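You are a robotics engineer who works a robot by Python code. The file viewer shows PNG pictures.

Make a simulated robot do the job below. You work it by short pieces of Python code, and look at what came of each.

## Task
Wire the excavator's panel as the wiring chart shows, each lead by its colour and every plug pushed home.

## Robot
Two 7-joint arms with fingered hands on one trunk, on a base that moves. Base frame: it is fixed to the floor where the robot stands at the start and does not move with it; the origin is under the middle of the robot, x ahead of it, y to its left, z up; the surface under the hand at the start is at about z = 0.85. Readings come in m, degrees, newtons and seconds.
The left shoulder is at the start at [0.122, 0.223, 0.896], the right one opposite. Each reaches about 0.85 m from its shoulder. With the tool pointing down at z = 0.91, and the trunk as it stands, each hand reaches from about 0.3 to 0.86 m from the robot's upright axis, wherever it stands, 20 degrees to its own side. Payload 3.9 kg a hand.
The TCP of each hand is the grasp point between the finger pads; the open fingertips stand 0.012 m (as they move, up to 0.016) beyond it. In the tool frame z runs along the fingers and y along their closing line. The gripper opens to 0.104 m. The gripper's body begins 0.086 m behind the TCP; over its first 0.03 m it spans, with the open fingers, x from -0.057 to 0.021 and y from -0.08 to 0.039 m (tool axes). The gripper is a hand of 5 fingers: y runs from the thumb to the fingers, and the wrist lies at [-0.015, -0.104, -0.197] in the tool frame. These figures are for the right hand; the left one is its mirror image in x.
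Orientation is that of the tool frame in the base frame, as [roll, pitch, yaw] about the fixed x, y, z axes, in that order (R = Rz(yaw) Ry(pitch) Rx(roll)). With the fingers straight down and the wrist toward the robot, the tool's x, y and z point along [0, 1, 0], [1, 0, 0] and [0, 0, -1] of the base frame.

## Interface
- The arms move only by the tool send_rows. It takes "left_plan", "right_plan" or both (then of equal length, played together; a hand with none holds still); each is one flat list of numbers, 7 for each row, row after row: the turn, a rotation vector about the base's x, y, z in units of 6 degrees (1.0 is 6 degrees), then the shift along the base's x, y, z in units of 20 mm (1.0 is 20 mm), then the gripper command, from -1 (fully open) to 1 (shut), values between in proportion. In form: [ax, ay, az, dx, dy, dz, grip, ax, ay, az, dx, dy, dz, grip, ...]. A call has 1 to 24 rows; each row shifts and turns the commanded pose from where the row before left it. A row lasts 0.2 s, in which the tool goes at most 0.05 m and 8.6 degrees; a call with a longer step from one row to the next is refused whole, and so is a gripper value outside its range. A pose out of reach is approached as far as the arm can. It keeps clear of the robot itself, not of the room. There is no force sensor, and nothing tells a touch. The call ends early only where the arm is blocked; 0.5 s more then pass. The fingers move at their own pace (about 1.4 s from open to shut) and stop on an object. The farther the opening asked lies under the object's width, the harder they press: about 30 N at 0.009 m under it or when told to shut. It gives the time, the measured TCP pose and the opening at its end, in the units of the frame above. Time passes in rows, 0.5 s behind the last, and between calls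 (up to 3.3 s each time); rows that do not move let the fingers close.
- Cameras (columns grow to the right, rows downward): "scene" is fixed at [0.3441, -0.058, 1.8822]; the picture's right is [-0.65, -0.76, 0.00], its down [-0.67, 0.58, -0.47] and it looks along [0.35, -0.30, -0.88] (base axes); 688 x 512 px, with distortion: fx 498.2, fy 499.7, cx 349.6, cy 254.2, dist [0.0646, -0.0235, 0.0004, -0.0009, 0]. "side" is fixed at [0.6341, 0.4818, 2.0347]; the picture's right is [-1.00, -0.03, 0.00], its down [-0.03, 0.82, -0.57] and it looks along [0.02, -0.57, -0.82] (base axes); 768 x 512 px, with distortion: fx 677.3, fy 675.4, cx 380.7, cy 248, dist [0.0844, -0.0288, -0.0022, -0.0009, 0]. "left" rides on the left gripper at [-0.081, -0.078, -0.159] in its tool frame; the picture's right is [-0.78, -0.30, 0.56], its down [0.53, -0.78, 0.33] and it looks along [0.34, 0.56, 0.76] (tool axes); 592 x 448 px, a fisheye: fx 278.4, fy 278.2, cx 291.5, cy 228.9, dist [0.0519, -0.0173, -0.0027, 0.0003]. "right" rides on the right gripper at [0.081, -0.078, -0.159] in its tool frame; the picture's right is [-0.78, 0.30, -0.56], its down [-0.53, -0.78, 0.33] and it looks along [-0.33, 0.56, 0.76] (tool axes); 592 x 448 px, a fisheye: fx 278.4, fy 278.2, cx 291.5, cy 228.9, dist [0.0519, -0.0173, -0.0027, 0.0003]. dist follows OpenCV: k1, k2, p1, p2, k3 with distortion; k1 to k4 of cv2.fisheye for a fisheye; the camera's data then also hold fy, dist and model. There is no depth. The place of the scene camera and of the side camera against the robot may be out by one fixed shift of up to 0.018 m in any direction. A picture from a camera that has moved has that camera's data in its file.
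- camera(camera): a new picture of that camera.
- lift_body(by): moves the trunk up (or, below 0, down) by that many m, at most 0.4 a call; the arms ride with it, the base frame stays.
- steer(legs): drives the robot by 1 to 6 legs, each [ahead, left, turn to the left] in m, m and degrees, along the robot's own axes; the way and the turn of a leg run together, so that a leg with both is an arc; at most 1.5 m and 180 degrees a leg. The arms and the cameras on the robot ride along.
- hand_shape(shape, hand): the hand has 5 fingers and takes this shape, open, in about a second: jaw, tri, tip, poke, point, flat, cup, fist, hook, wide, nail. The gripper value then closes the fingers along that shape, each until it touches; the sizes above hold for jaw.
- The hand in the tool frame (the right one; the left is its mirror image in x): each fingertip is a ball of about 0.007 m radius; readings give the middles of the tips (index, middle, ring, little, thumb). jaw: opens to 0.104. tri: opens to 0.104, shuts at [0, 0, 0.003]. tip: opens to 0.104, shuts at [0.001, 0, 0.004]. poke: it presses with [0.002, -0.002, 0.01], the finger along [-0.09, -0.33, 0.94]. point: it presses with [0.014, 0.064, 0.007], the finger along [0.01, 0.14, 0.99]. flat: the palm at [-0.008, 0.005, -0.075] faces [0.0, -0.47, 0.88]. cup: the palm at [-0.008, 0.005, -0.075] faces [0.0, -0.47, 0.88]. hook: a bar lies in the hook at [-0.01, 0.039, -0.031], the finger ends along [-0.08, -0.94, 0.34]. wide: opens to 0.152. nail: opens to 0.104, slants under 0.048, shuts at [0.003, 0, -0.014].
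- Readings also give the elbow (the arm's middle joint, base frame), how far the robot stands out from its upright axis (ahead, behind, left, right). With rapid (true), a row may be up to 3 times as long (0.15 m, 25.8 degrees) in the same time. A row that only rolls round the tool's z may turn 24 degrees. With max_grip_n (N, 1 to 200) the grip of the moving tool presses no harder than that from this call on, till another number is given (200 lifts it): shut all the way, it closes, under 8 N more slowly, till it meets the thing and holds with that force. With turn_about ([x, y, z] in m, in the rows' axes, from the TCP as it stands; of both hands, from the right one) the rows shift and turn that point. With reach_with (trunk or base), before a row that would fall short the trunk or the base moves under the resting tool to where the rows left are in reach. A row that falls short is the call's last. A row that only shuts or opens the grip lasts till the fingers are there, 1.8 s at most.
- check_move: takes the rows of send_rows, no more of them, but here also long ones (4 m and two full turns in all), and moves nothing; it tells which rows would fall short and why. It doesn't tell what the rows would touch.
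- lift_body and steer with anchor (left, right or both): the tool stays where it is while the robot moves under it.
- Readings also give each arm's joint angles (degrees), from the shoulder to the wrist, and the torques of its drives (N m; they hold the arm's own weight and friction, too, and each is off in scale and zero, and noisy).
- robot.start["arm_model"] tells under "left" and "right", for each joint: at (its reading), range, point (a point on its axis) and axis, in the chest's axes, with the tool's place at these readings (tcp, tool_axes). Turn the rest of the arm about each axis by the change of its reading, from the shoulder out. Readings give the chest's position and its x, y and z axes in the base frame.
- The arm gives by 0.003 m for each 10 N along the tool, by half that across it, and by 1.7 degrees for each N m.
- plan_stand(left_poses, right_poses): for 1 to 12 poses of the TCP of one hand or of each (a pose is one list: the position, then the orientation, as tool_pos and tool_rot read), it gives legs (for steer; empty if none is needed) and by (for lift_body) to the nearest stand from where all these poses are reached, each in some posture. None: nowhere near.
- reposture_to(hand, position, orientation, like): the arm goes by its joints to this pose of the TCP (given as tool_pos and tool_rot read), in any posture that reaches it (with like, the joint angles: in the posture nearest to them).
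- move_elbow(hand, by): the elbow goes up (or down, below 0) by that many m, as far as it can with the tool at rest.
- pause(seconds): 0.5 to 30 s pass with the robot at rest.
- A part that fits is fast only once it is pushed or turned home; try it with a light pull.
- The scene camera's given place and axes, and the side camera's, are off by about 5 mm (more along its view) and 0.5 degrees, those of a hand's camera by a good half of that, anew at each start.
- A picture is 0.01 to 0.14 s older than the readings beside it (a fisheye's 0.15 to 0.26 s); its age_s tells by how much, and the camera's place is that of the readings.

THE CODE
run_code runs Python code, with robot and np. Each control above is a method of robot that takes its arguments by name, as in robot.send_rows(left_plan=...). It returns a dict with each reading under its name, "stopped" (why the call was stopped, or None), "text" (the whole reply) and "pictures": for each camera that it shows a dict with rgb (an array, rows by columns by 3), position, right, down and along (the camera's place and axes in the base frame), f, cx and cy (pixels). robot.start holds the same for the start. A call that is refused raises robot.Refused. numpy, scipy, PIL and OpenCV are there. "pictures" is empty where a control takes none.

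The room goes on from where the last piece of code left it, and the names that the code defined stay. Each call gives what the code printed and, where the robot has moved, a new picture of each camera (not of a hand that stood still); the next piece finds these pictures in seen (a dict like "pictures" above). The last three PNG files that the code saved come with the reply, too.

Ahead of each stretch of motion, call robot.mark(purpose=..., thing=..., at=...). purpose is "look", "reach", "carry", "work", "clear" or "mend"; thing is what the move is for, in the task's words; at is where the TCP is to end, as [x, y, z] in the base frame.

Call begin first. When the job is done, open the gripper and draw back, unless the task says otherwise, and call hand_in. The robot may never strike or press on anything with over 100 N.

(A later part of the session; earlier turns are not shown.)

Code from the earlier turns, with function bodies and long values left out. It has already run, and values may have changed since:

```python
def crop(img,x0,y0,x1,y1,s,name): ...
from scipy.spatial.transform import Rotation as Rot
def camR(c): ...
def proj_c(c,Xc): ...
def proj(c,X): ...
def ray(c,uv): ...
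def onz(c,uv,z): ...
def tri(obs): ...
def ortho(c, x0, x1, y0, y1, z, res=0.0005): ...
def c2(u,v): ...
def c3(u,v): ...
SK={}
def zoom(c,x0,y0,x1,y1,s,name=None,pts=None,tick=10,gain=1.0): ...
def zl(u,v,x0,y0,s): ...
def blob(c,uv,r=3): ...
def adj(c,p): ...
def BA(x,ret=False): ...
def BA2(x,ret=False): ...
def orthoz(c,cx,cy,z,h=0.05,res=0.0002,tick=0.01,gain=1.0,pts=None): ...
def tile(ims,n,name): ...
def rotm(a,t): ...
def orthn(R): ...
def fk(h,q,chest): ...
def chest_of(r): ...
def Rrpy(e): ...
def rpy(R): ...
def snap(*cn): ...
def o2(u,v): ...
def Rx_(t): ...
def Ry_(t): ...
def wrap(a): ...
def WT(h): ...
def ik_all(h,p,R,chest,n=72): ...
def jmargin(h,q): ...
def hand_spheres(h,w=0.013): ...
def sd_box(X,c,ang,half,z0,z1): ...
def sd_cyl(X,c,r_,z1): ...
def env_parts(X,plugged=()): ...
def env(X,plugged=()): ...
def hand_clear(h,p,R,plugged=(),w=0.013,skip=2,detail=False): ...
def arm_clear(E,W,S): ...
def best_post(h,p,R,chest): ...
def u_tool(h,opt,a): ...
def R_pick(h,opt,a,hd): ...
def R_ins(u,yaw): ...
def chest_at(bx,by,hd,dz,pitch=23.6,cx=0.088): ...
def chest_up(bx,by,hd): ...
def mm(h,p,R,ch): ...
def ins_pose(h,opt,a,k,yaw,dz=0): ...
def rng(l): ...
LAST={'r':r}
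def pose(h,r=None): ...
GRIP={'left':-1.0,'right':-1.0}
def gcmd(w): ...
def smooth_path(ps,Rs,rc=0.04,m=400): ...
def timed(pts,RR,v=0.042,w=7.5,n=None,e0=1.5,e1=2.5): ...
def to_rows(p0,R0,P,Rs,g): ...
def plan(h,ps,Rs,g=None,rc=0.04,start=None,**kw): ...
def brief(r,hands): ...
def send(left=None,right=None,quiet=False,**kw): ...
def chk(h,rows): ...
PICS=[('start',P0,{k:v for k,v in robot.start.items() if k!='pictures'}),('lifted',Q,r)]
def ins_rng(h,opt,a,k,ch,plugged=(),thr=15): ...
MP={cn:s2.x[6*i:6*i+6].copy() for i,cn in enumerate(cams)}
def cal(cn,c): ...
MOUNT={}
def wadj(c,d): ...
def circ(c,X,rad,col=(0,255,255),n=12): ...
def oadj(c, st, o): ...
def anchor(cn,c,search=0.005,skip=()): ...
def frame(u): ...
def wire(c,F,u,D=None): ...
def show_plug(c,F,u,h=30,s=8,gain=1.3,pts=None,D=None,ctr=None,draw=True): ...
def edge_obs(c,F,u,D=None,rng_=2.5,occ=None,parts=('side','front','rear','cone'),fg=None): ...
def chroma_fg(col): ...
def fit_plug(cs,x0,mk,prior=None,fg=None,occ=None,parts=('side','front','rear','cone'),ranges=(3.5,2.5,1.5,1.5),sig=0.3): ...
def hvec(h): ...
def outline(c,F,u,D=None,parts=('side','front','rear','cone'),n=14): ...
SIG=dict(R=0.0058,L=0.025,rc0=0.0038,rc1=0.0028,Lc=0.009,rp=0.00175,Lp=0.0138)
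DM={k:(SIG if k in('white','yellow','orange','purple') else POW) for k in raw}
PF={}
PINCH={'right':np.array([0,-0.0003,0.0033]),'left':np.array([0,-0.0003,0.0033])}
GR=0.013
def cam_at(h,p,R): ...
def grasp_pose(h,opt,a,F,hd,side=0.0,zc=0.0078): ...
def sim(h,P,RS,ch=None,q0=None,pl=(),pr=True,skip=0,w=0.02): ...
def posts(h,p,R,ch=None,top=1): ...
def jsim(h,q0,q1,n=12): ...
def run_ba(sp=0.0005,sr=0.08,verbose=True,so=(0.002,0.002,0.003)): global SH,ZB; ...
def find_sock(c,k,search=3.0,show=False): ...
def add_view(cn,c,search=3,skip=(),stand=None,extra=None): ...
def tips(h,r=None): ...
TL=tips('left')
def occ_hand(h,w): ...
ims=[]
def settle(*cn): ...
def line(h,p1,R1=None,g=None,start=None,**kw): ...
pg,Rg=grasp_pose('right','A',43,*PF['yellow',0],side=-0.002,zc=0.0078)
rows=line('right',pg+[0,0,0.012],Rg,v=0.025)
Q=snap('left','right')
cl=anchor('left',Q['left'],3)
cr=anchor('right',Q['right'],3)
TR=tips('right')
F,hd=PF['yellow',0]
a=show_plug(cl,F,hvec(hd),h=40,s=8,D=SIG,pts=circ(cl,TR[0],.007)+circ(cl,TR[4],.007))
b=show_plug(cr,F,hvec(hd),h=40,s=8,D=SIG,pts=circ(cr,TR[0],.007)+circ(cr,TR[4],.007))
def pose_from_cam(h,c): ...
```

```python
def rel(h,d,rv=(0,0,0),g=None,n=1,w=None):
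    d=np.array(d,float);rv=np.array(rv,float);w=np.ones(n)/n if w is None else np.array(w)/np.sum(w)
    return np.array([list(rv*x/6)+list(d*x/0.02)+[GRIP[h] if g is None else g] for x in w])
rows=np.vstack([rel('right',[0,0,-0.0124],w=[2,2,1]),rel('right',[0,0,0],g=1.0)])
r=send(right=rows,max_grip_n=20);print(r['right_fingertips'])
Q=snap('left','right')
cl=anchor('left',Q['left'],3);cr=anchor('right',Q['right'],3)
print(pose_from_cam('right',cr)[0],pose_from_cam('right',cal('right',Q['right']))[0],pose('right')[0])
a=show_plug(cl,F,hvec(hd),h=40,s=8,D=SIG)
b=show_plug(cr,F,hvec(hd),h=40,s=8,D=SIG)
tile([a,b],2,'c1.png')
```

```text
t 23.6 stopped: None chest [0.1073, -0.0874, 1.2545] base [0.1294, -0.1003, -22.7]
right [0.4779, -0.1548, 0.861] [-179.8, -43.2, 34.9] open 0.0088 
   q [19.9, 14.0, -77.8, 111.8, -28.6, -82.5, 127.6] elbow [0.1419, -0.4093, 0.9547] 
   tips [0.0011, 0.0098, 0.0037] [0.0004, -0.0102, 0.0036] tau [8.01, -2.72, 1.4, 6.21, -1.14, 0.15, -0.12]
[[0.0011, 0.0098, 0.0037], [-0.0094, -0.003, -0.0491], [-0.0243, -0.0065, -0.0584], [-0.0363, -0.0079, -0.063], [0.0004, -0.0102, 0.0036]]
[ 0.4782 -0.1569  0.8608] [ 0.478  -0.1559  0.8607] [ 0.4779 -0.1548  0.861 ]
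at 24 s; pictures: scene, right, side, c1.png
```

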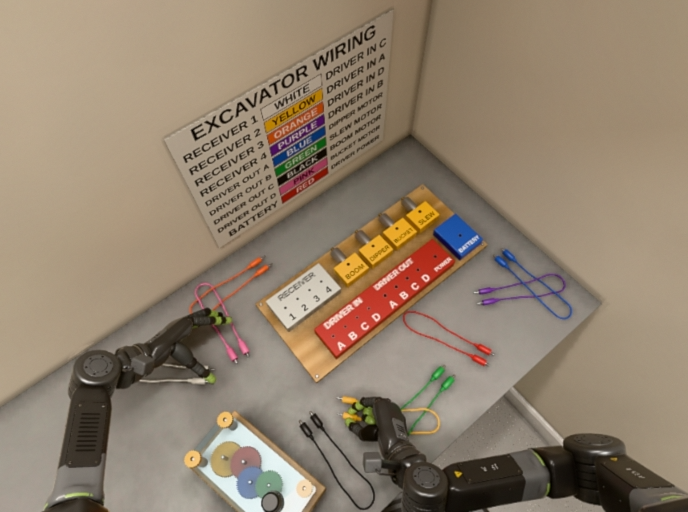

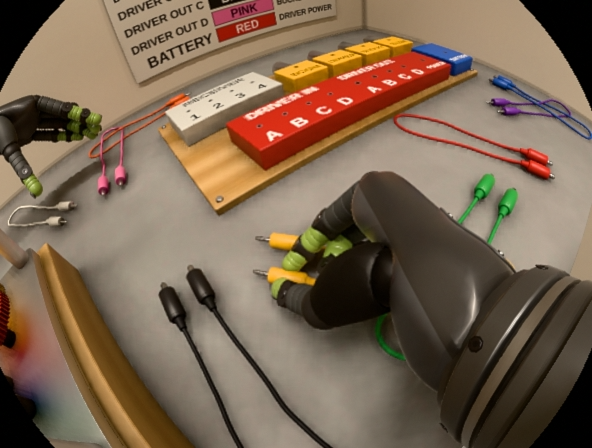

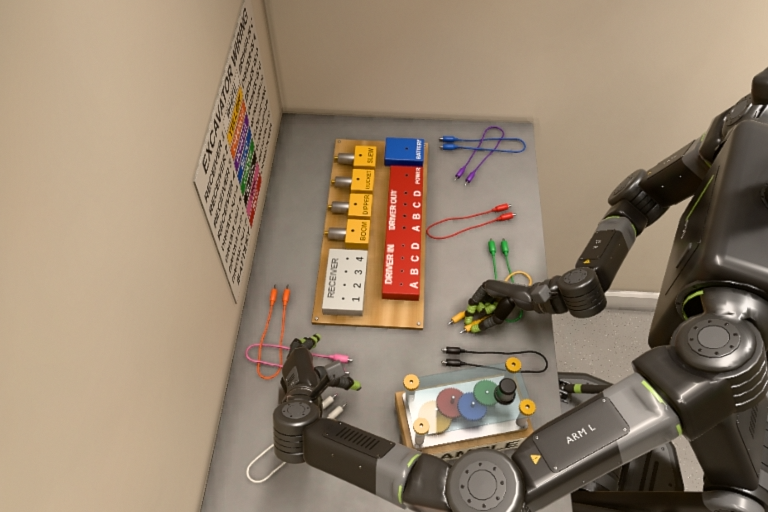

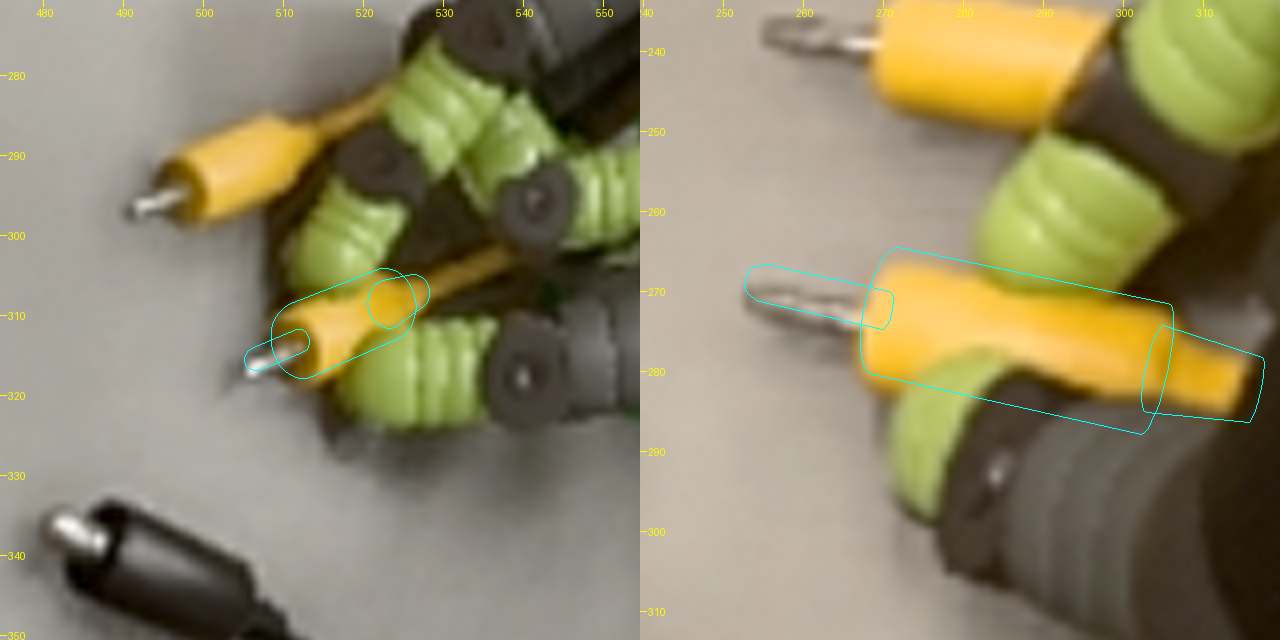

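```python
pc,Rc=pose_from_cam('right',cr)
def onplane_tool(c,uv,x):
    o=Rc.T@(c['position']-pc);d=Rc.T@ray(c,uv);return o+d*(x-o[0])/d[0]
zoom(cl,495,250,592,345,10,'c2.png',gain=1.8)
m=proj(cl,F-hvec(hd)*0.008)[0];x0,y0=int(m[0]-40),int(m[1]-40)
m2=proj(cr,F-hvec(hd)*0.008)[0];x2,y2=int(m2[0]-40),int(m2[1]-40)
X,e=tri([(cl,zl(522,377,x0,y0,8)),(cr,zl(357,474,x2,y2,8))]);print('thumb IP',Rc.T@(X-pc),e)
print('index DIP',onplane_tool(cl,zl(385,165,x0,y0,8),0.007),'PIP',onplane_tool(cl,zl(487,20,x0,y0,8),0.008),'mid DIP',onplane_tool(cl,zl(535,203,x0,y0,8),-0.004))
X,e=tri([(cl,zl(327,262,x0,y0,8)),(cr,zl(405,232,x2,y2,8))]);print('index tip',Rc.T@(X-pc),e)
X,e=tri([(cl,zl(388,377,x0,y0,8)),(cr,zl(325,428,x2,y2,8))]);print('thumb tip',Rc.T@(X-pc),e)
```

```text
thumb IP [ 0.0085 -0.0203 -0.0174] [array([-0. , -0.1]), array([-0.1,  0.2])]
index DIP [ 0.007   0.0189 -0.0117] PIP [ 0.008   0.0305 -0.0367] mid DIP [-0.004   0.003  -0.0332]
index tip [0.0019 0.0106 0.0024] [array([ 0. , -0.1]), array([-0.1,  0.2])]
thumb tip [ 0.0034 -0.0101  0.0011] [array([-0., -0.]), array([-0.,  0.])]
at 24 s; pictures: c2.png
```

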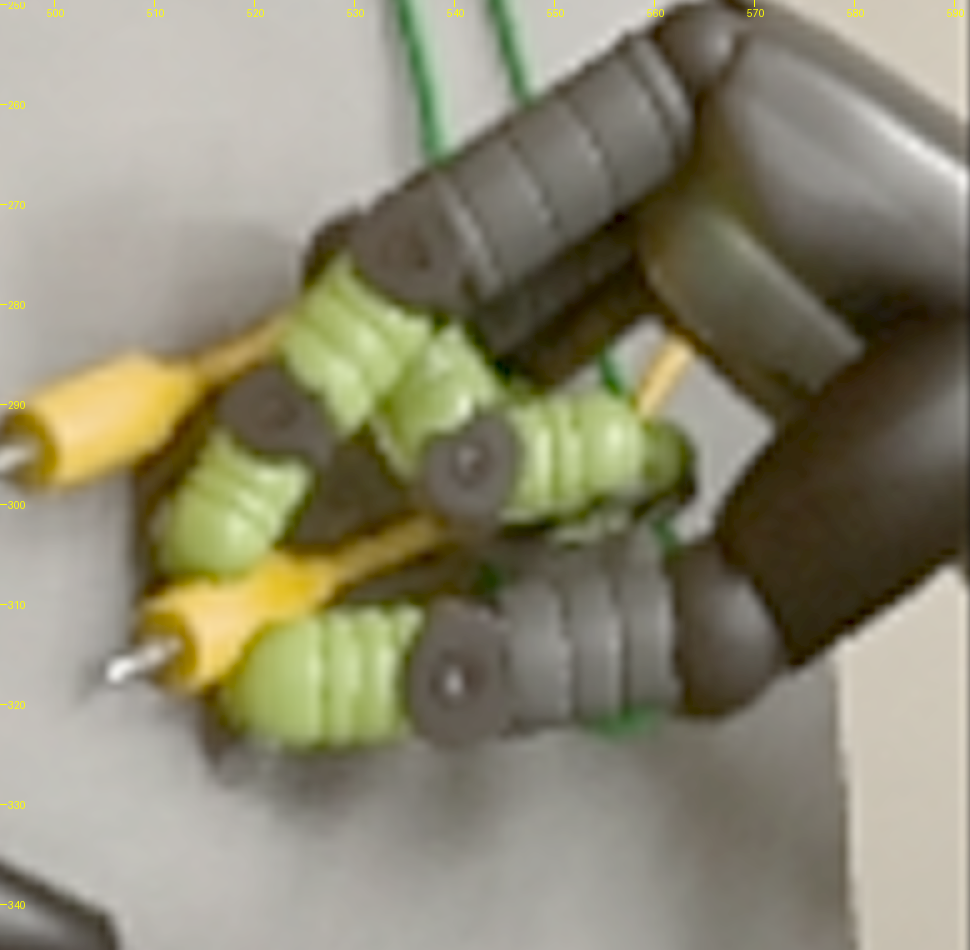

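```python
def finger_caps(h,w=0.0088):
    y=w/2+0.006
    C=[((.0015,y,.003),(.001,y+.0085,-.012),.007),((.001,y+.0085,-.012),(.002,.031,-.037),.008),((.002,.031,-.037),(.005,.022,-.075),.009),
       ((.002,-y,.002),(.002,-y-.010,-.017),.0078),((.002,-y-.010,-.017),(.001,-.034,-.045),.0095),((.001,-.034,-.045),(0,-.035,-.085),.016),
       ((-.011,.027,-.037),(-.010,.003,-.033),.008),((-.010,.003,-.033),(-.009,-.003,-.049),.007),((-.028,.025,-.043),(-.026,.002,-.041),.008),((-.043,.018,-.05),(-.04,.0,-.047),.008)]
    s=np.array([1 if h=='right' else -1,1,1])
    return [(np.array(a)*s,np.array(b)*s,r_) for a,b,r_ in C]
def make_occ(caps,margin=0.0012):
    P=np.vstack([a+(b-a)*t for a,b,r_ in caps for t in np.linspace(0,1,9)]);Rr=np.repeat([c[2] for c in caps],9)
    def occ(c,uv,X):
        d=X-c['position'];L_=np.linalg.norm(d);d=d/L_;q=P-c['position'];t=q@d
        return bool(((np.sqrt(np.maximum((q*q).sum(1)-t*t,0))<Rr+margin)&(t<L_+0.002)).any())
    return occ
def to_tool(c,p,R):
    c=dict(c);c['position']=R.T@(c['position']-p)
    for k in('right','down','along'): c[k]=R.T@c[k]
    return c
def uvec(h,opt,a,b):
    s=(1 if h=='right' else -1)*(1 if opt=='A' else -1)
    return np.array([s*np.cos(a)*np.cos(b),np.sin(b),np.sin(a)*np.cos(b)])
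def inhand(h,col,cs,x0,opt='A',sp=(0.002,0.0006,0.002,0.1,0.03),xp=None,ranges=(3.5,2.5,1.5,1.5),parts=('side','front','rear','cone'),w=None,draw=True):
    D=DM[col];xp=np.array(x0 if xp is None else xp)
    mk=lambda x:(x[:3]+uvec(h,opt,x[3],x[4])*GR,uvec(h,opt,x[3],x[4]),D)
    x,OB,s=fit_plug(cs,x0,mk,prior=lambda x:(x-xp)/sp,fg=chroma_fg(col),occ=make_occ(finger_caps(h,w or 2*D['R']-0.0028)),ranges=ranges,parts=parts)
    F,u,_=mk(x);tip=F+u*D['Lp']
    print('pinch',np.round(x[:3]*1000,2),'a,b',np.round(np.degrees(x[3:]),2),'tip',np.round(tip*1000,2),[len(o) for o in OB],'rms %.2f'%np.sqrt(np.mean(s.fun**2)))
    ims=[show_plug(c,F,u,h=36,s=9,D=D,pts=[tuple(o[1])+((255,0,255),) for o in ob]) for c,ob in zip(cs,OB)] if draw else []
    return x,F,u,ims
own=to_tool(cr,pc,Rc);oth=to_tool(cl,pc,Rc)
x0=np.array([0.001,0.0,0.0035,np.radians(43),0])
xh,Fh,uh,ims=inhand('right','yellow',[own,oth],x0);tile(ims,2,'c1.png')
_=inhand('right','yellow',[own],x0)
def hover_pose(k,Fh,uh,yaw,gap,D):
    R=R_ins(uh,yaw);return SK[k]+[0,0,gap+D['Lp']]-R@Fh,R
ph,Rh=hover_pose('IA',Fh,uh,45,0.008,SIG)
p0,R0=pose('right');print(np.degrees(Rot.from_matrix(Rh@R0.T).magnitude()))
rows,P,RS=plan('right',[p0+[0,0,0.02],p0+[0.04,-0.02,0.085],ph+[-0.01,0.005,0.035],ph],[R0,None,Rh,Rh],rc=[0.02,0.06,0.03],w=8.2)
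sim('right',P,RS,w=0.009);chk('right',rows)
```

```text
pinch [-1.    0.45  4.05] a,b [41.83 -1.83] tip [18.96 -0.41 21.92] [19, 24] rms 0.65
pinch [-0.65 -0.05  3.31] a,b [46.1   0.02] tip [17.93 -0.04 22.62] [20] rms 0.50
125.58443753013277
right 19 rows; joint margin [30 29 28 27 26 25 25 26 27 29 31 32 33 35 36 36 35 35 35] 
 arm [101 110 111 107 106 108 115 125 138 152 166 181 193 192 191 192 193 189 182] 
 hand [13 27 35 43 51 59 65 66 61 57 54 53 54 56 57 57 53 34 26] 
 q end [  72.   12. -105.   98.    6.  -63.   32.]
every row is in reach
at 24 s; pictures: scene, side, c1.png
```

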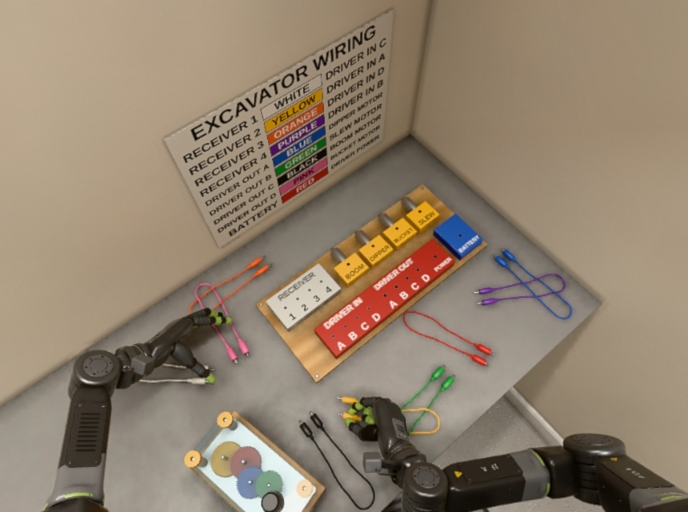

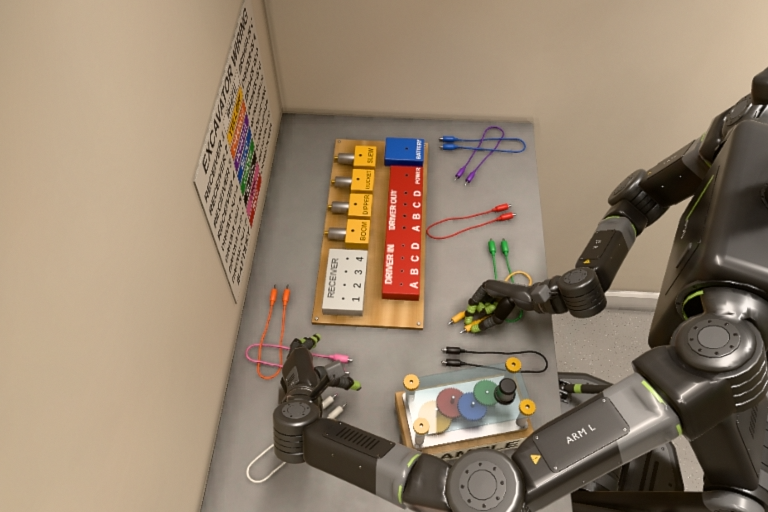

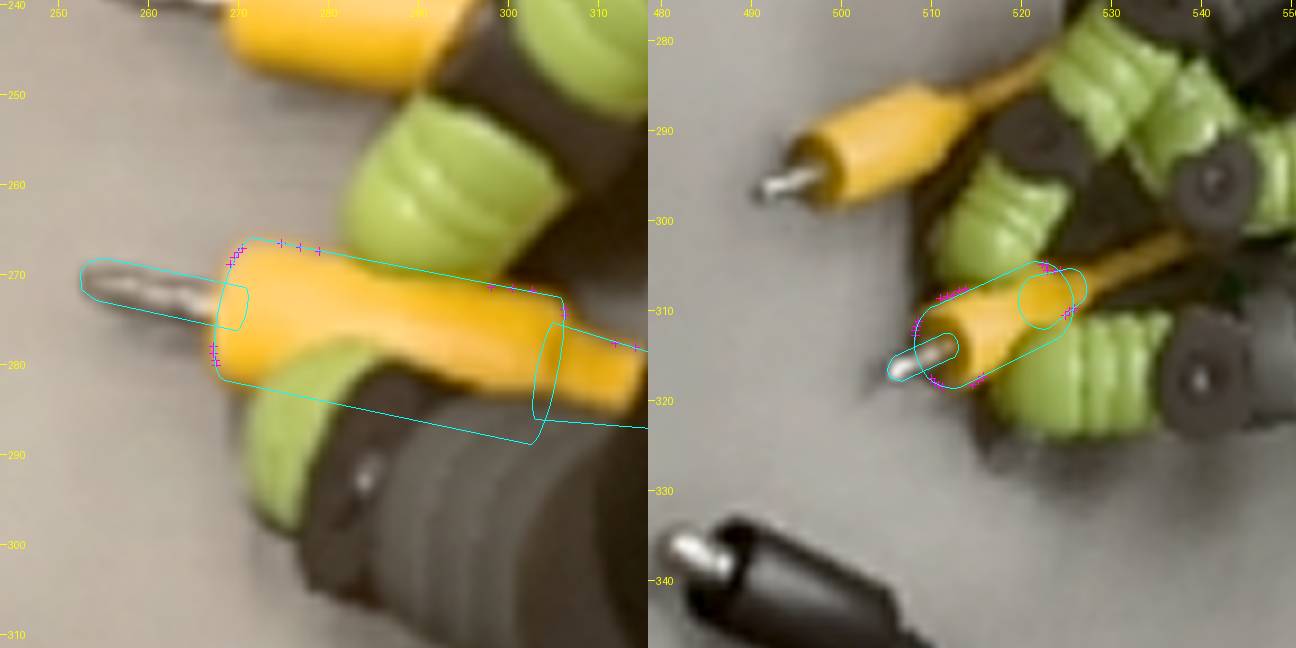

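```python
robot.mark(purpose='carry',thing='yellow plug to DRIVER IN A',at=list(ph))
r=send(right=rows);print('err',pose('right')[0]-ph)
Q=snap('left','right')
cl=anchor('left',Q['left'],3,skip=('IA',));cr=anchor('right',Q['right'],4)
print(list(cl['obs']),cl['nudge'],list(cr['obs']),cr['nudge'])
pc,Rc=pose_from_cam('right',cr);print(pc,pose('right')[0])
own=to_tool(cr,pc,Rc);oth=to_tool(cl,pc,Rc)
xh2,Fh2,uh2,ims=inhand('right','yellow',[own,oth],xh,xp=x0);tile(ims,2,'c1.png')
_=inhand('right','yellow',[own],xh,xp=x0)
print('tip-socket',(pc+Rc@(Fh2+uh2*SIG['Lp'])-SK['IA'])*1000,'axis',Rc@uh2)
```

```text
t 27.9 stopped: None chest [0.1079, -0.0885, 1.2547] base [0.1294, -0.1003, -22.7]
right [0.617, -0.227, 0.9236] [177.9, 48.3, 133.4] open 0.0002 
   q [71.2, 12.1, -103.9, 98.7, 6.2, -64.2, 30.9] elbow [0.3204, -0.4727, 1.1445] 
   tips [0.0005, 0.0073, 0.0033] [0.0007, -0.0058, 0.0029] tau [17.91, -0.51, 5.11, 2.36, -1.32, -0.13, 0.08]
err [ 0.0004 -0.0001 -0.    ]
['R1', 'R2', 'R3', 'R4', 'IC', 'ID', 'OA', 'OB', 'OC', 'OD', 'BOOM', 'DIP', 'BUC', 'SLEW'] [ 0.0002 -0.0005 -0.0003  0.0006  0.0007 -0.0009] ['IC', 'ID', 'OA', 'OB'] [ 0.0006 -0.0026  0.002   0.0002 -0.0009  0.0001]
[ 0.6174 -0.2298  0.9245] [ 0.617  -0.227   0.9236]
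pinch [ 1.   -0.08  2.14] a,b [41.08 -0.03] tip [21.2  -0.09 19.75] [0, 4] rms 0.34
pinch [1.  0.  3.5] a,b [43. -0.] tip [20.6  -0.   21.78] [0] rms 0.00
tip-socket [-1.2358 -0.6766  8.6173] axis [ 0.0104  0.0276 -0.9996]
at 28 s; pictures: scene, right, side, c1.png
```

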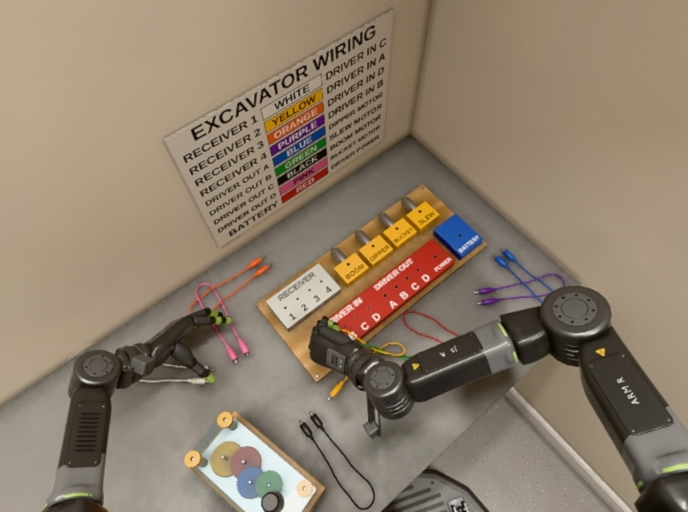

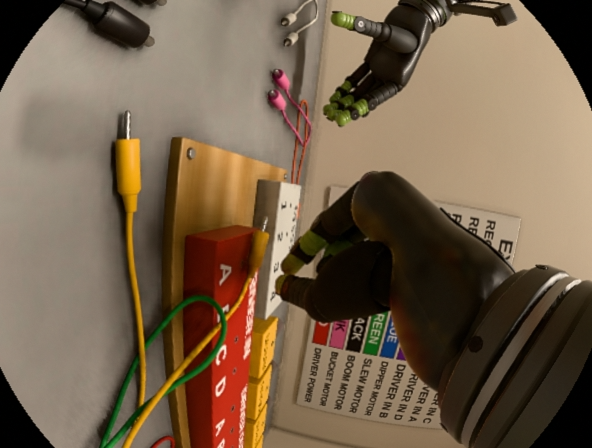

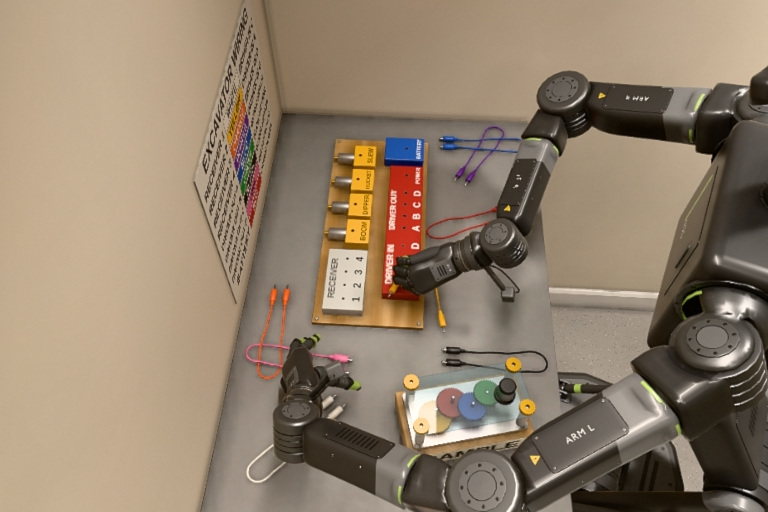

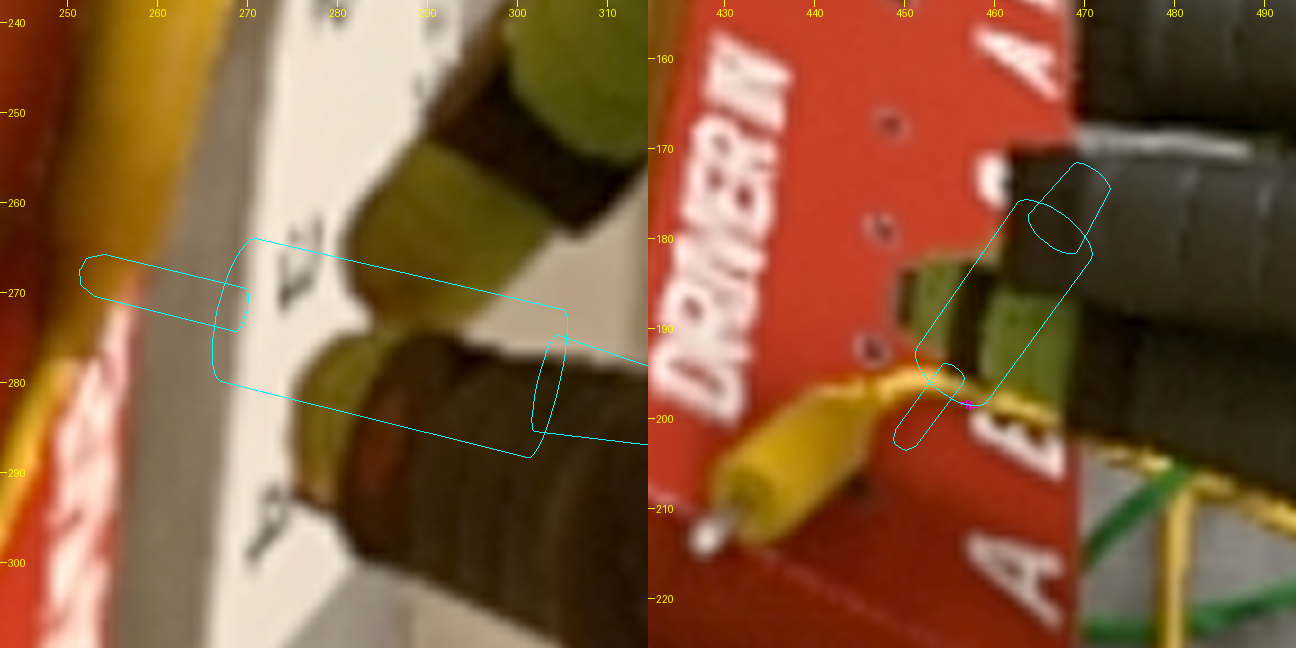

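```python
Q=snap('left','right','scene','side')
zoom(Q['left'],380,100,592,380,5,'c1.png',gain=1.4)
zoom(Q['right'],60,80,330,448,4,'c2.png',gain=1.5,tick=20)
a=zoom(Q['scene'],300,290,480,450,4,gain=1.3);b=zoom(Q['side'],370,190,550,350,4,gain=1.3);tile([a,b],2,'c3.png')
```

```text
at 28 s; pictures: c1.png, c2.png, c3.png
```

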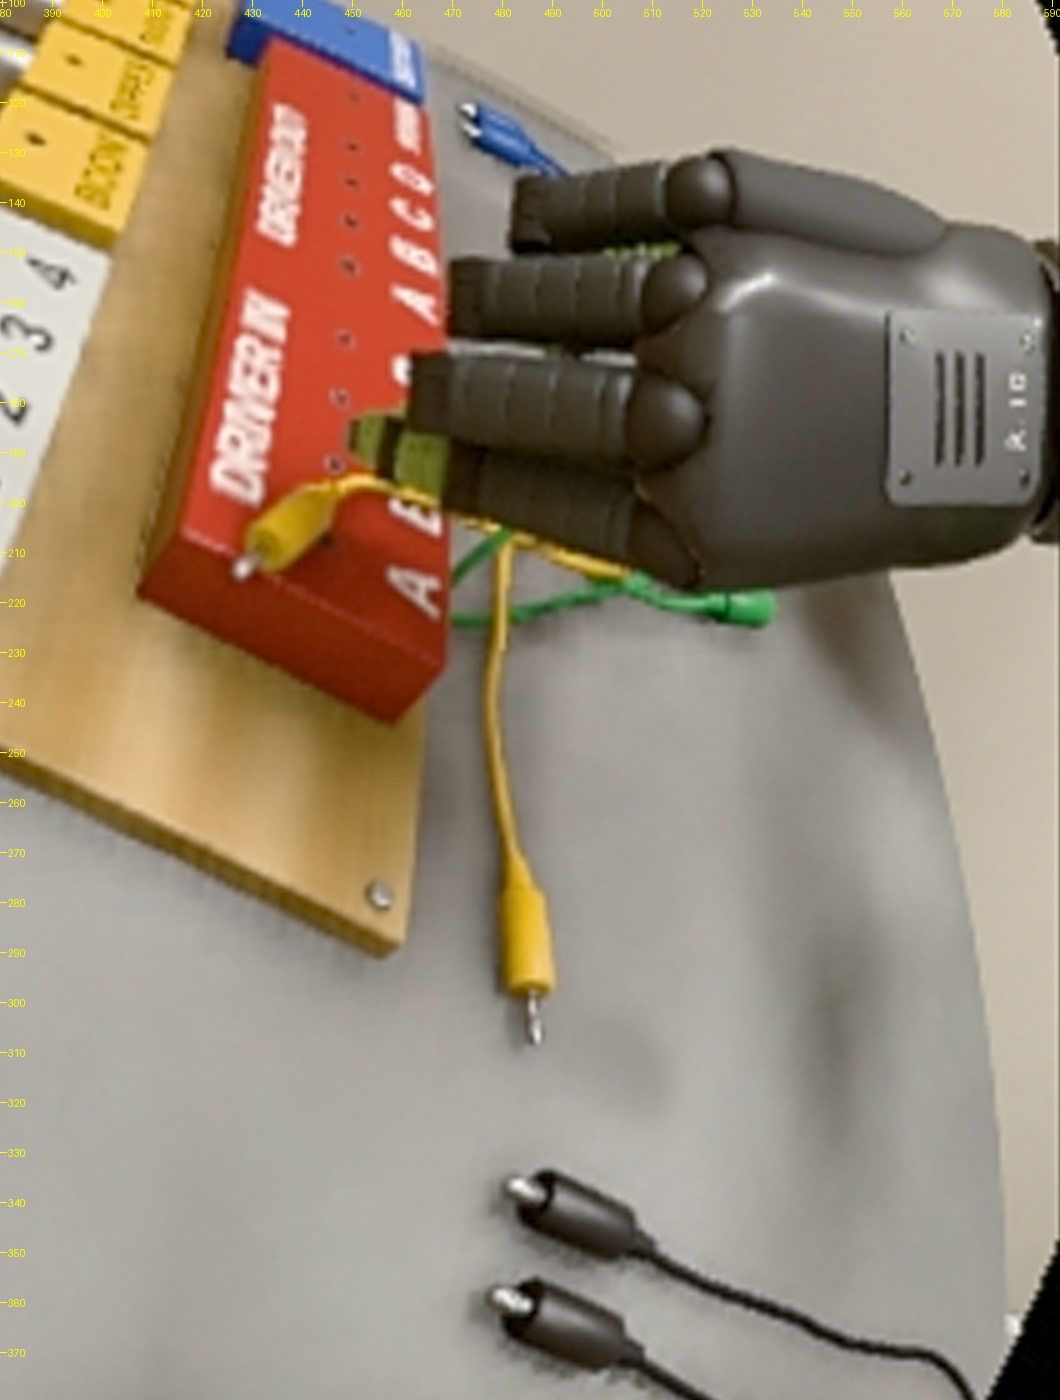

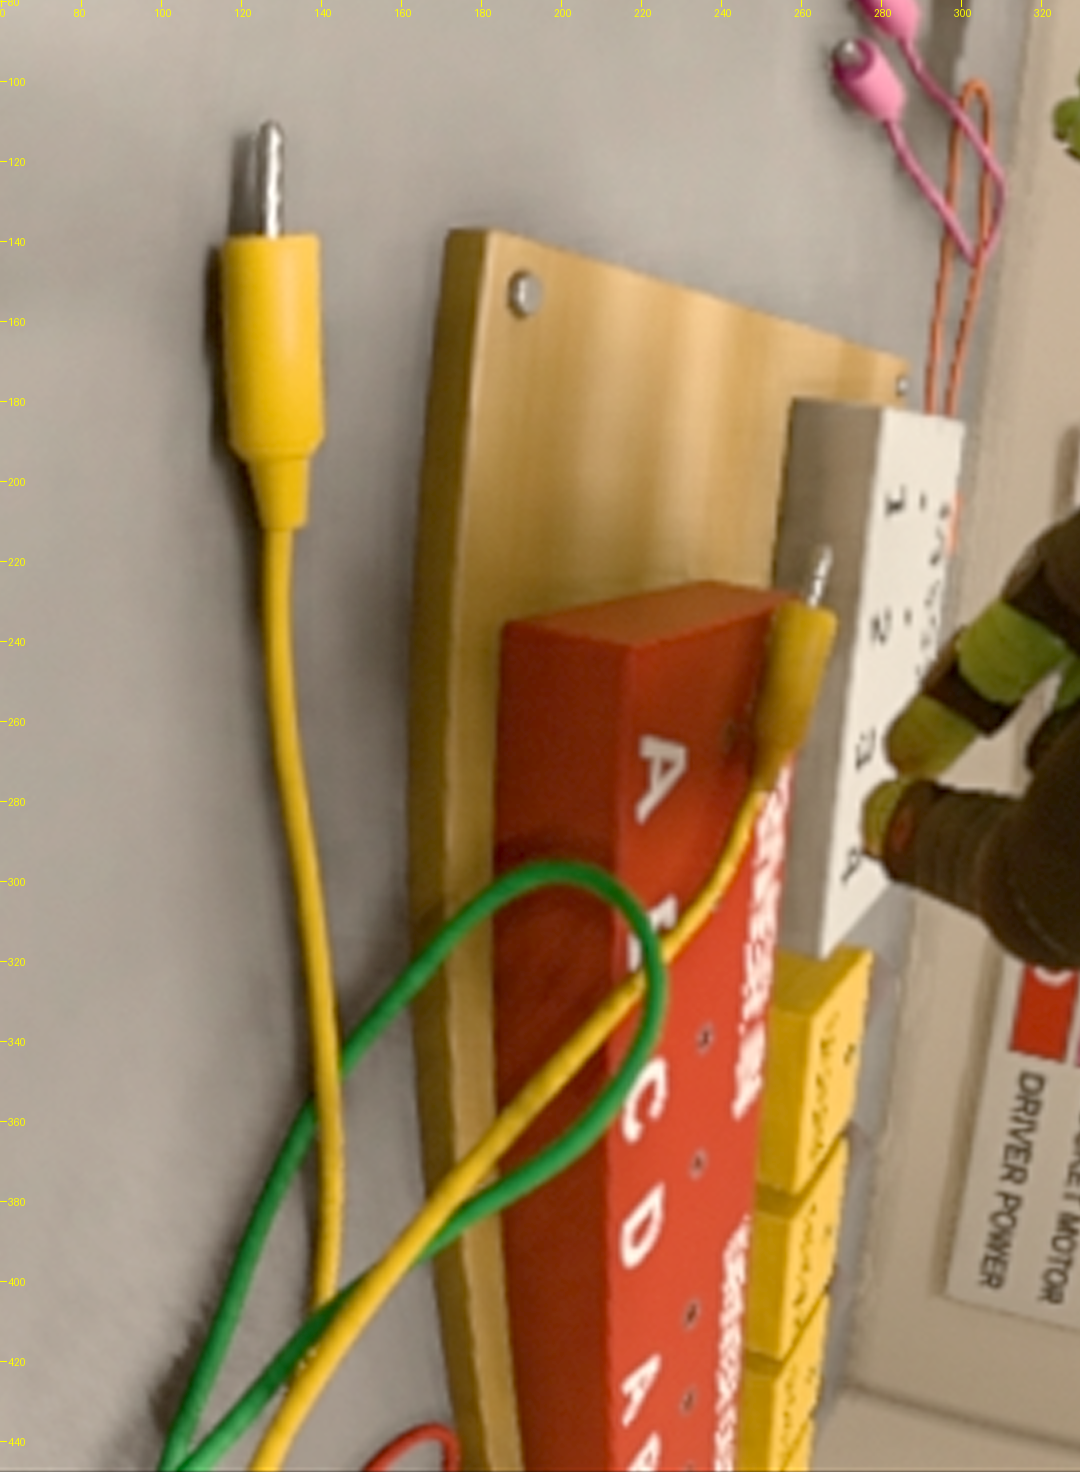

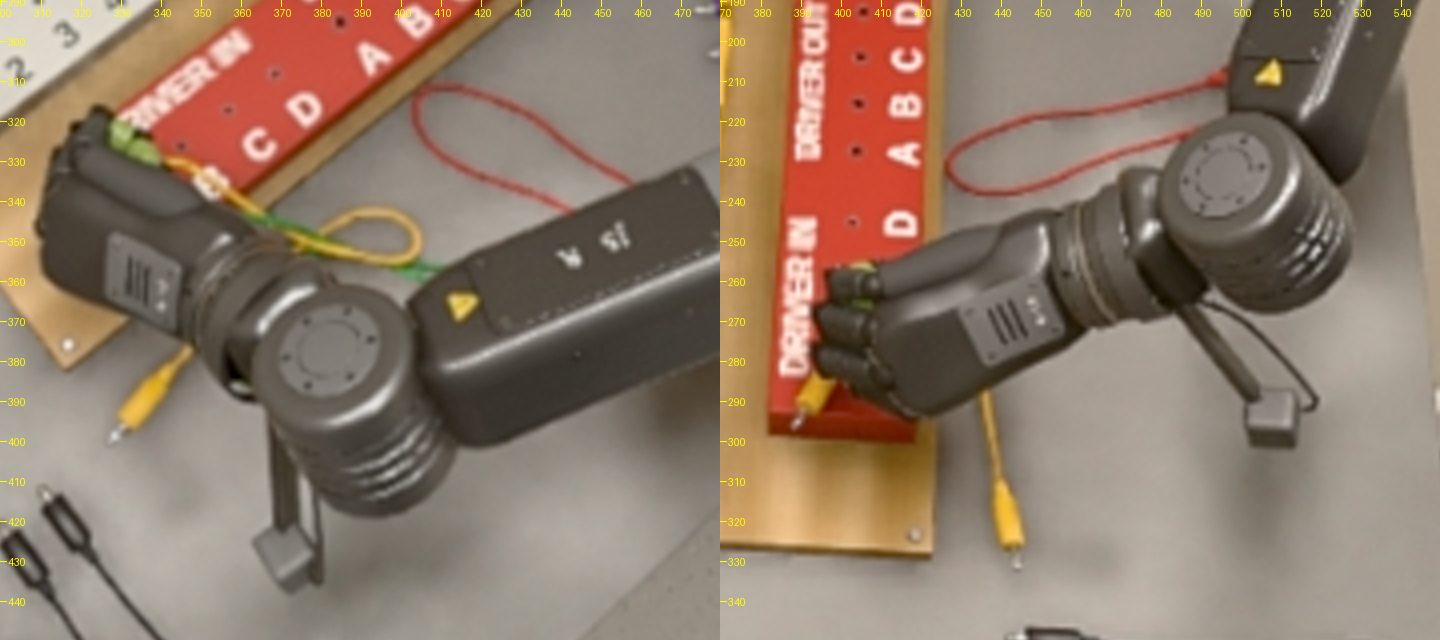

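```python
cl=anchor('left',Q['left'],3,skip=('IA','IB'));cr=anchor('right',Q['right'],4,skip=('IA','IB'))
print(list(cr['obs']),cr['nudge'])
def dirv(hd,pt): return np.array([np.cos(hd)*np.cos(pt),np.sin(hd)*np.cos(pt),np.sin(pt)])
tipA,e=tri([(cl,zl(240,572,380,100,5)),(cr,zl(826,549,60,80,4))]);print(tipA,e)
rearA,e=tri([(cl,zl(335,487,380,100,5)),(cr,zl(768,790,60,80,4))]);print(rearA,e,np.linalg.norm(tipA-rearA))
tipB,e=tri([(cl,zl(535,1045,380,100,5)),(cr,zl(272,122,60,80,4))]);print(tipB,e)
rearB,e=tri([(cl,zl(512,855,380,100,5)),(cr,zl(284,527,60,80,4))]);print(rearB,e,np.linalg.norm(tipB-rearB))
ims=[]
for i,(tp,rr) in enumerate(((tipA,rearA),(tipB,rearB))):
    u=(tp-rr)/np.linalg.norm(tp-rr);mk=lambda x:(x[:3],dirv(x[3],x[4]),SIG)
    x,OB,s=fit_plug([cl,cr],np.r_[tp-u*SIG['Lp'],np.arctan2(u[1],u[0]),np.arcsin(u[2])],mk,fg=chroma_fg('yellow') if i else (lambda pr,g:-(g@np.array([0,1,-.3]))))
    print(x[:3],np.degrees(x[3:]),[len(o) for o in OB],np.sqrt(np.mean(s.fun**2)));PF['yellow',i]=(x[:3].copy(),x[3])
    for c,ob in zip([cl,cr],OB): ims.append(show_plug(c,*mk(x)[:2],h=40 if c is cr else 20,s=7 if c is cr else 14,D=SIG,pts=[tuple(o[1])+((255,0,255),) for o in ob]))
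tile(ims,2,'c1.png')
print('green loop top',tri([(cl,np.array([481,205.])),(cr,zl(650,940,60,80,4))]))
```

```text
['IC', 'ID', 'OA', 'OB'] [ 0.0007 -0.0026  0.002   0.0001 -0.0009  0.0002]
[ 0.6439 -0.1952  0.8933] [array([ 0. , -0.1]), array([-0.1, -0.1])]
[ 0.6226 -0.2389  0.8949] [array([-0.1,  0.3]), array([0.4, 0.4])] 0.04857134208829741
[ 0.5327 -0.1392  0.857 ] [array([0. , 0.1]), array([0.1, 0.3])]
[ 0.5418 -0.1895  0.8568] [array([-0. ,  0.9]), array([1.2, 1.6])] 0.05106879337553872
[ 0.6383 -0.2073  0.8928] [64.3543 -2.5738] [46, 28] 1.0893724637660716
[ 0.5343 -0.153   0.8576] [100.0739   0.7102] [46, 46] 0.9840420285053171
green loop top (array([ 0.5744, -0.2491,  0.8989]), [array([-0.7,  1.9]), array([3.2, 2.8])])
at 28 s; pictures: c1.png
```

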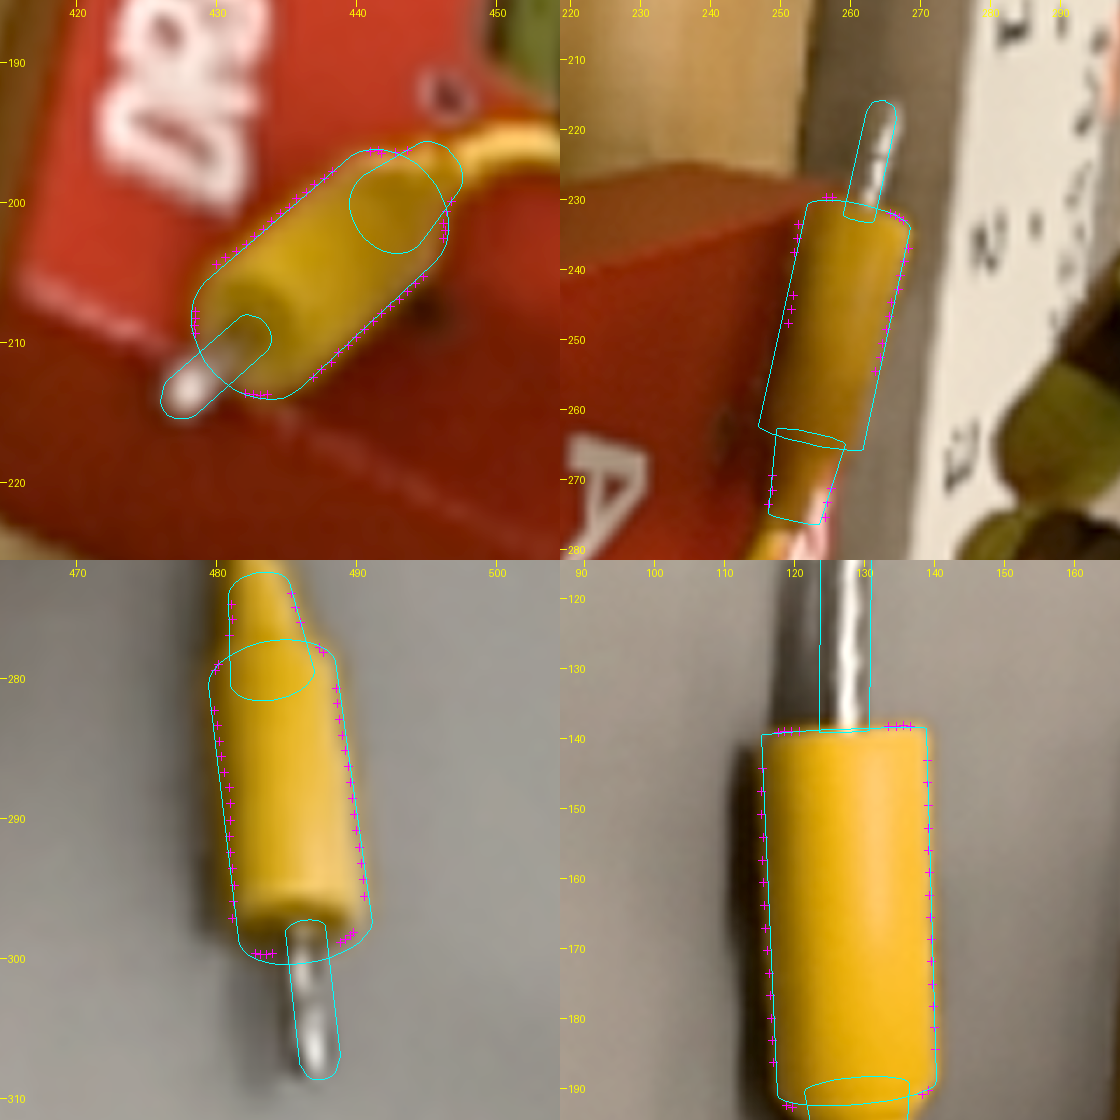

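```python
SIG.update(R=0.0059,L=0.0253,Lc=0.0098,Lp=0.014)
add_view('right',Q['right'],search=4,skip=('IA','IB'));PICS.append(('drop',Q,r))
def grasp_pose(h,opt,a,F,hd,side=0.0,up=0.001):
    R=R_pick(h,opt,a,np.degrees(hd));G=F-hvec(hd)*GR+[0,0,up]
    return G+R[:,1]*side-R@PINCH[h],R
PINCH={'right':np.array([0.0005,-0.0002,0.0034]),'left':np.array([-0.0005,-0.0002,0.0034])}
F,hd=PF['yellow',0];F=F+[0,0,0.0003]
pg,Rg=grasp_pose('right','A',43,F,hd);print(pg,hand_clear('right',pg,Rg,detail=True))
p0,R0=pose('right')
rows,P,RS=plan('right',[p0+[0.004,0.003,0.012],pg+[0,0,0.036],pg+[0,0,0.012]],[None,Rg,Rg],g=gcmd(0.02),rc=[0.004,0.006],w=8.2,v=0.02)
sim('right',P,RS,w=0.02);t=chk('right',rows)
if t.startswith('every'):
    robot.mark(purpose='mend',thing='the dropped yellow plug',at=list(pg))
    r=send(right=rows);print('err',pose('right')[0]-(pg+[0,0,0.012]))
    Q=snap('left','right')
    cl=anchor('left',Q['left'],3,skip=('IA','IB'));cr=anchor('right',Q['right'],4,skip=('IA','IB'));print(list(cr['obs']),cr['nudge'])
    pc,Rc=pose_from_cam('right',cr);print('cam err',pc-(pg+[0,0,0.012]))
    tile([show_plug(c,F,hvec(hd),h=40,s=8,D=SIG) for c in(cl,cr)],2,'c1.png')
```

```text
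right {'IC': (-2.7, -3.0), 'ID': (-2.6, -2.7), 'OA': (-2.4, -2.1), 'OB': (-2.2, -1.7)}
[ 0.6317 -0.2215  0.8962] {'blocks': (5.4, 26)}
right 17 rows; joint margin [35 36 37 38 39 40 41 42 42 43 43 43 43 43 42 42 42] 
 arm [182 187 188 184 180 177 174 172 171 169 161 153 146 138 130 125 124] 
 hand [27 28 28 29 29 30 32 33 34 34 34 34 35 35 28 16 12] 
 q end [ 42.  19. -63.  92.  23. -45.  85.]
every row is in reach
t 32.0 stopped: None chest [0.1075, -0.0889, 1.2552] base [0.1294, -0.1003, -22.7]
right [0.6311, -0.2235, 0.9083] [-179.9, -42.8, 64.0] open 0.0212 
   q [43.0, 19.9, -64.9, 92.2, 21.8, -45.5, 87.7] elbow [0.2218, -0.4793, 1.0316] 
   tips [0.0009, 0.0166, 0.0042] [-0.0002, -0.0184, 0.0031] tau [16.22, -0.89, 3.8, 5.69, -0.52, 0.89, -0.05]
err [-0.0006 -0.002   0.0001]
['R1', 'R2', 'R3', 'R4', 'OC', 'OD', 'PW', 'DIP', 'BUC', 'SLEW'] [-0.0004 -0.0004 -0.0007 -0.0003  0.0005 -0.0004]
cam err [-0.0003 -0.0035 -0.0005]
at 32 s; pictures: scene, right, side, c1.png
```

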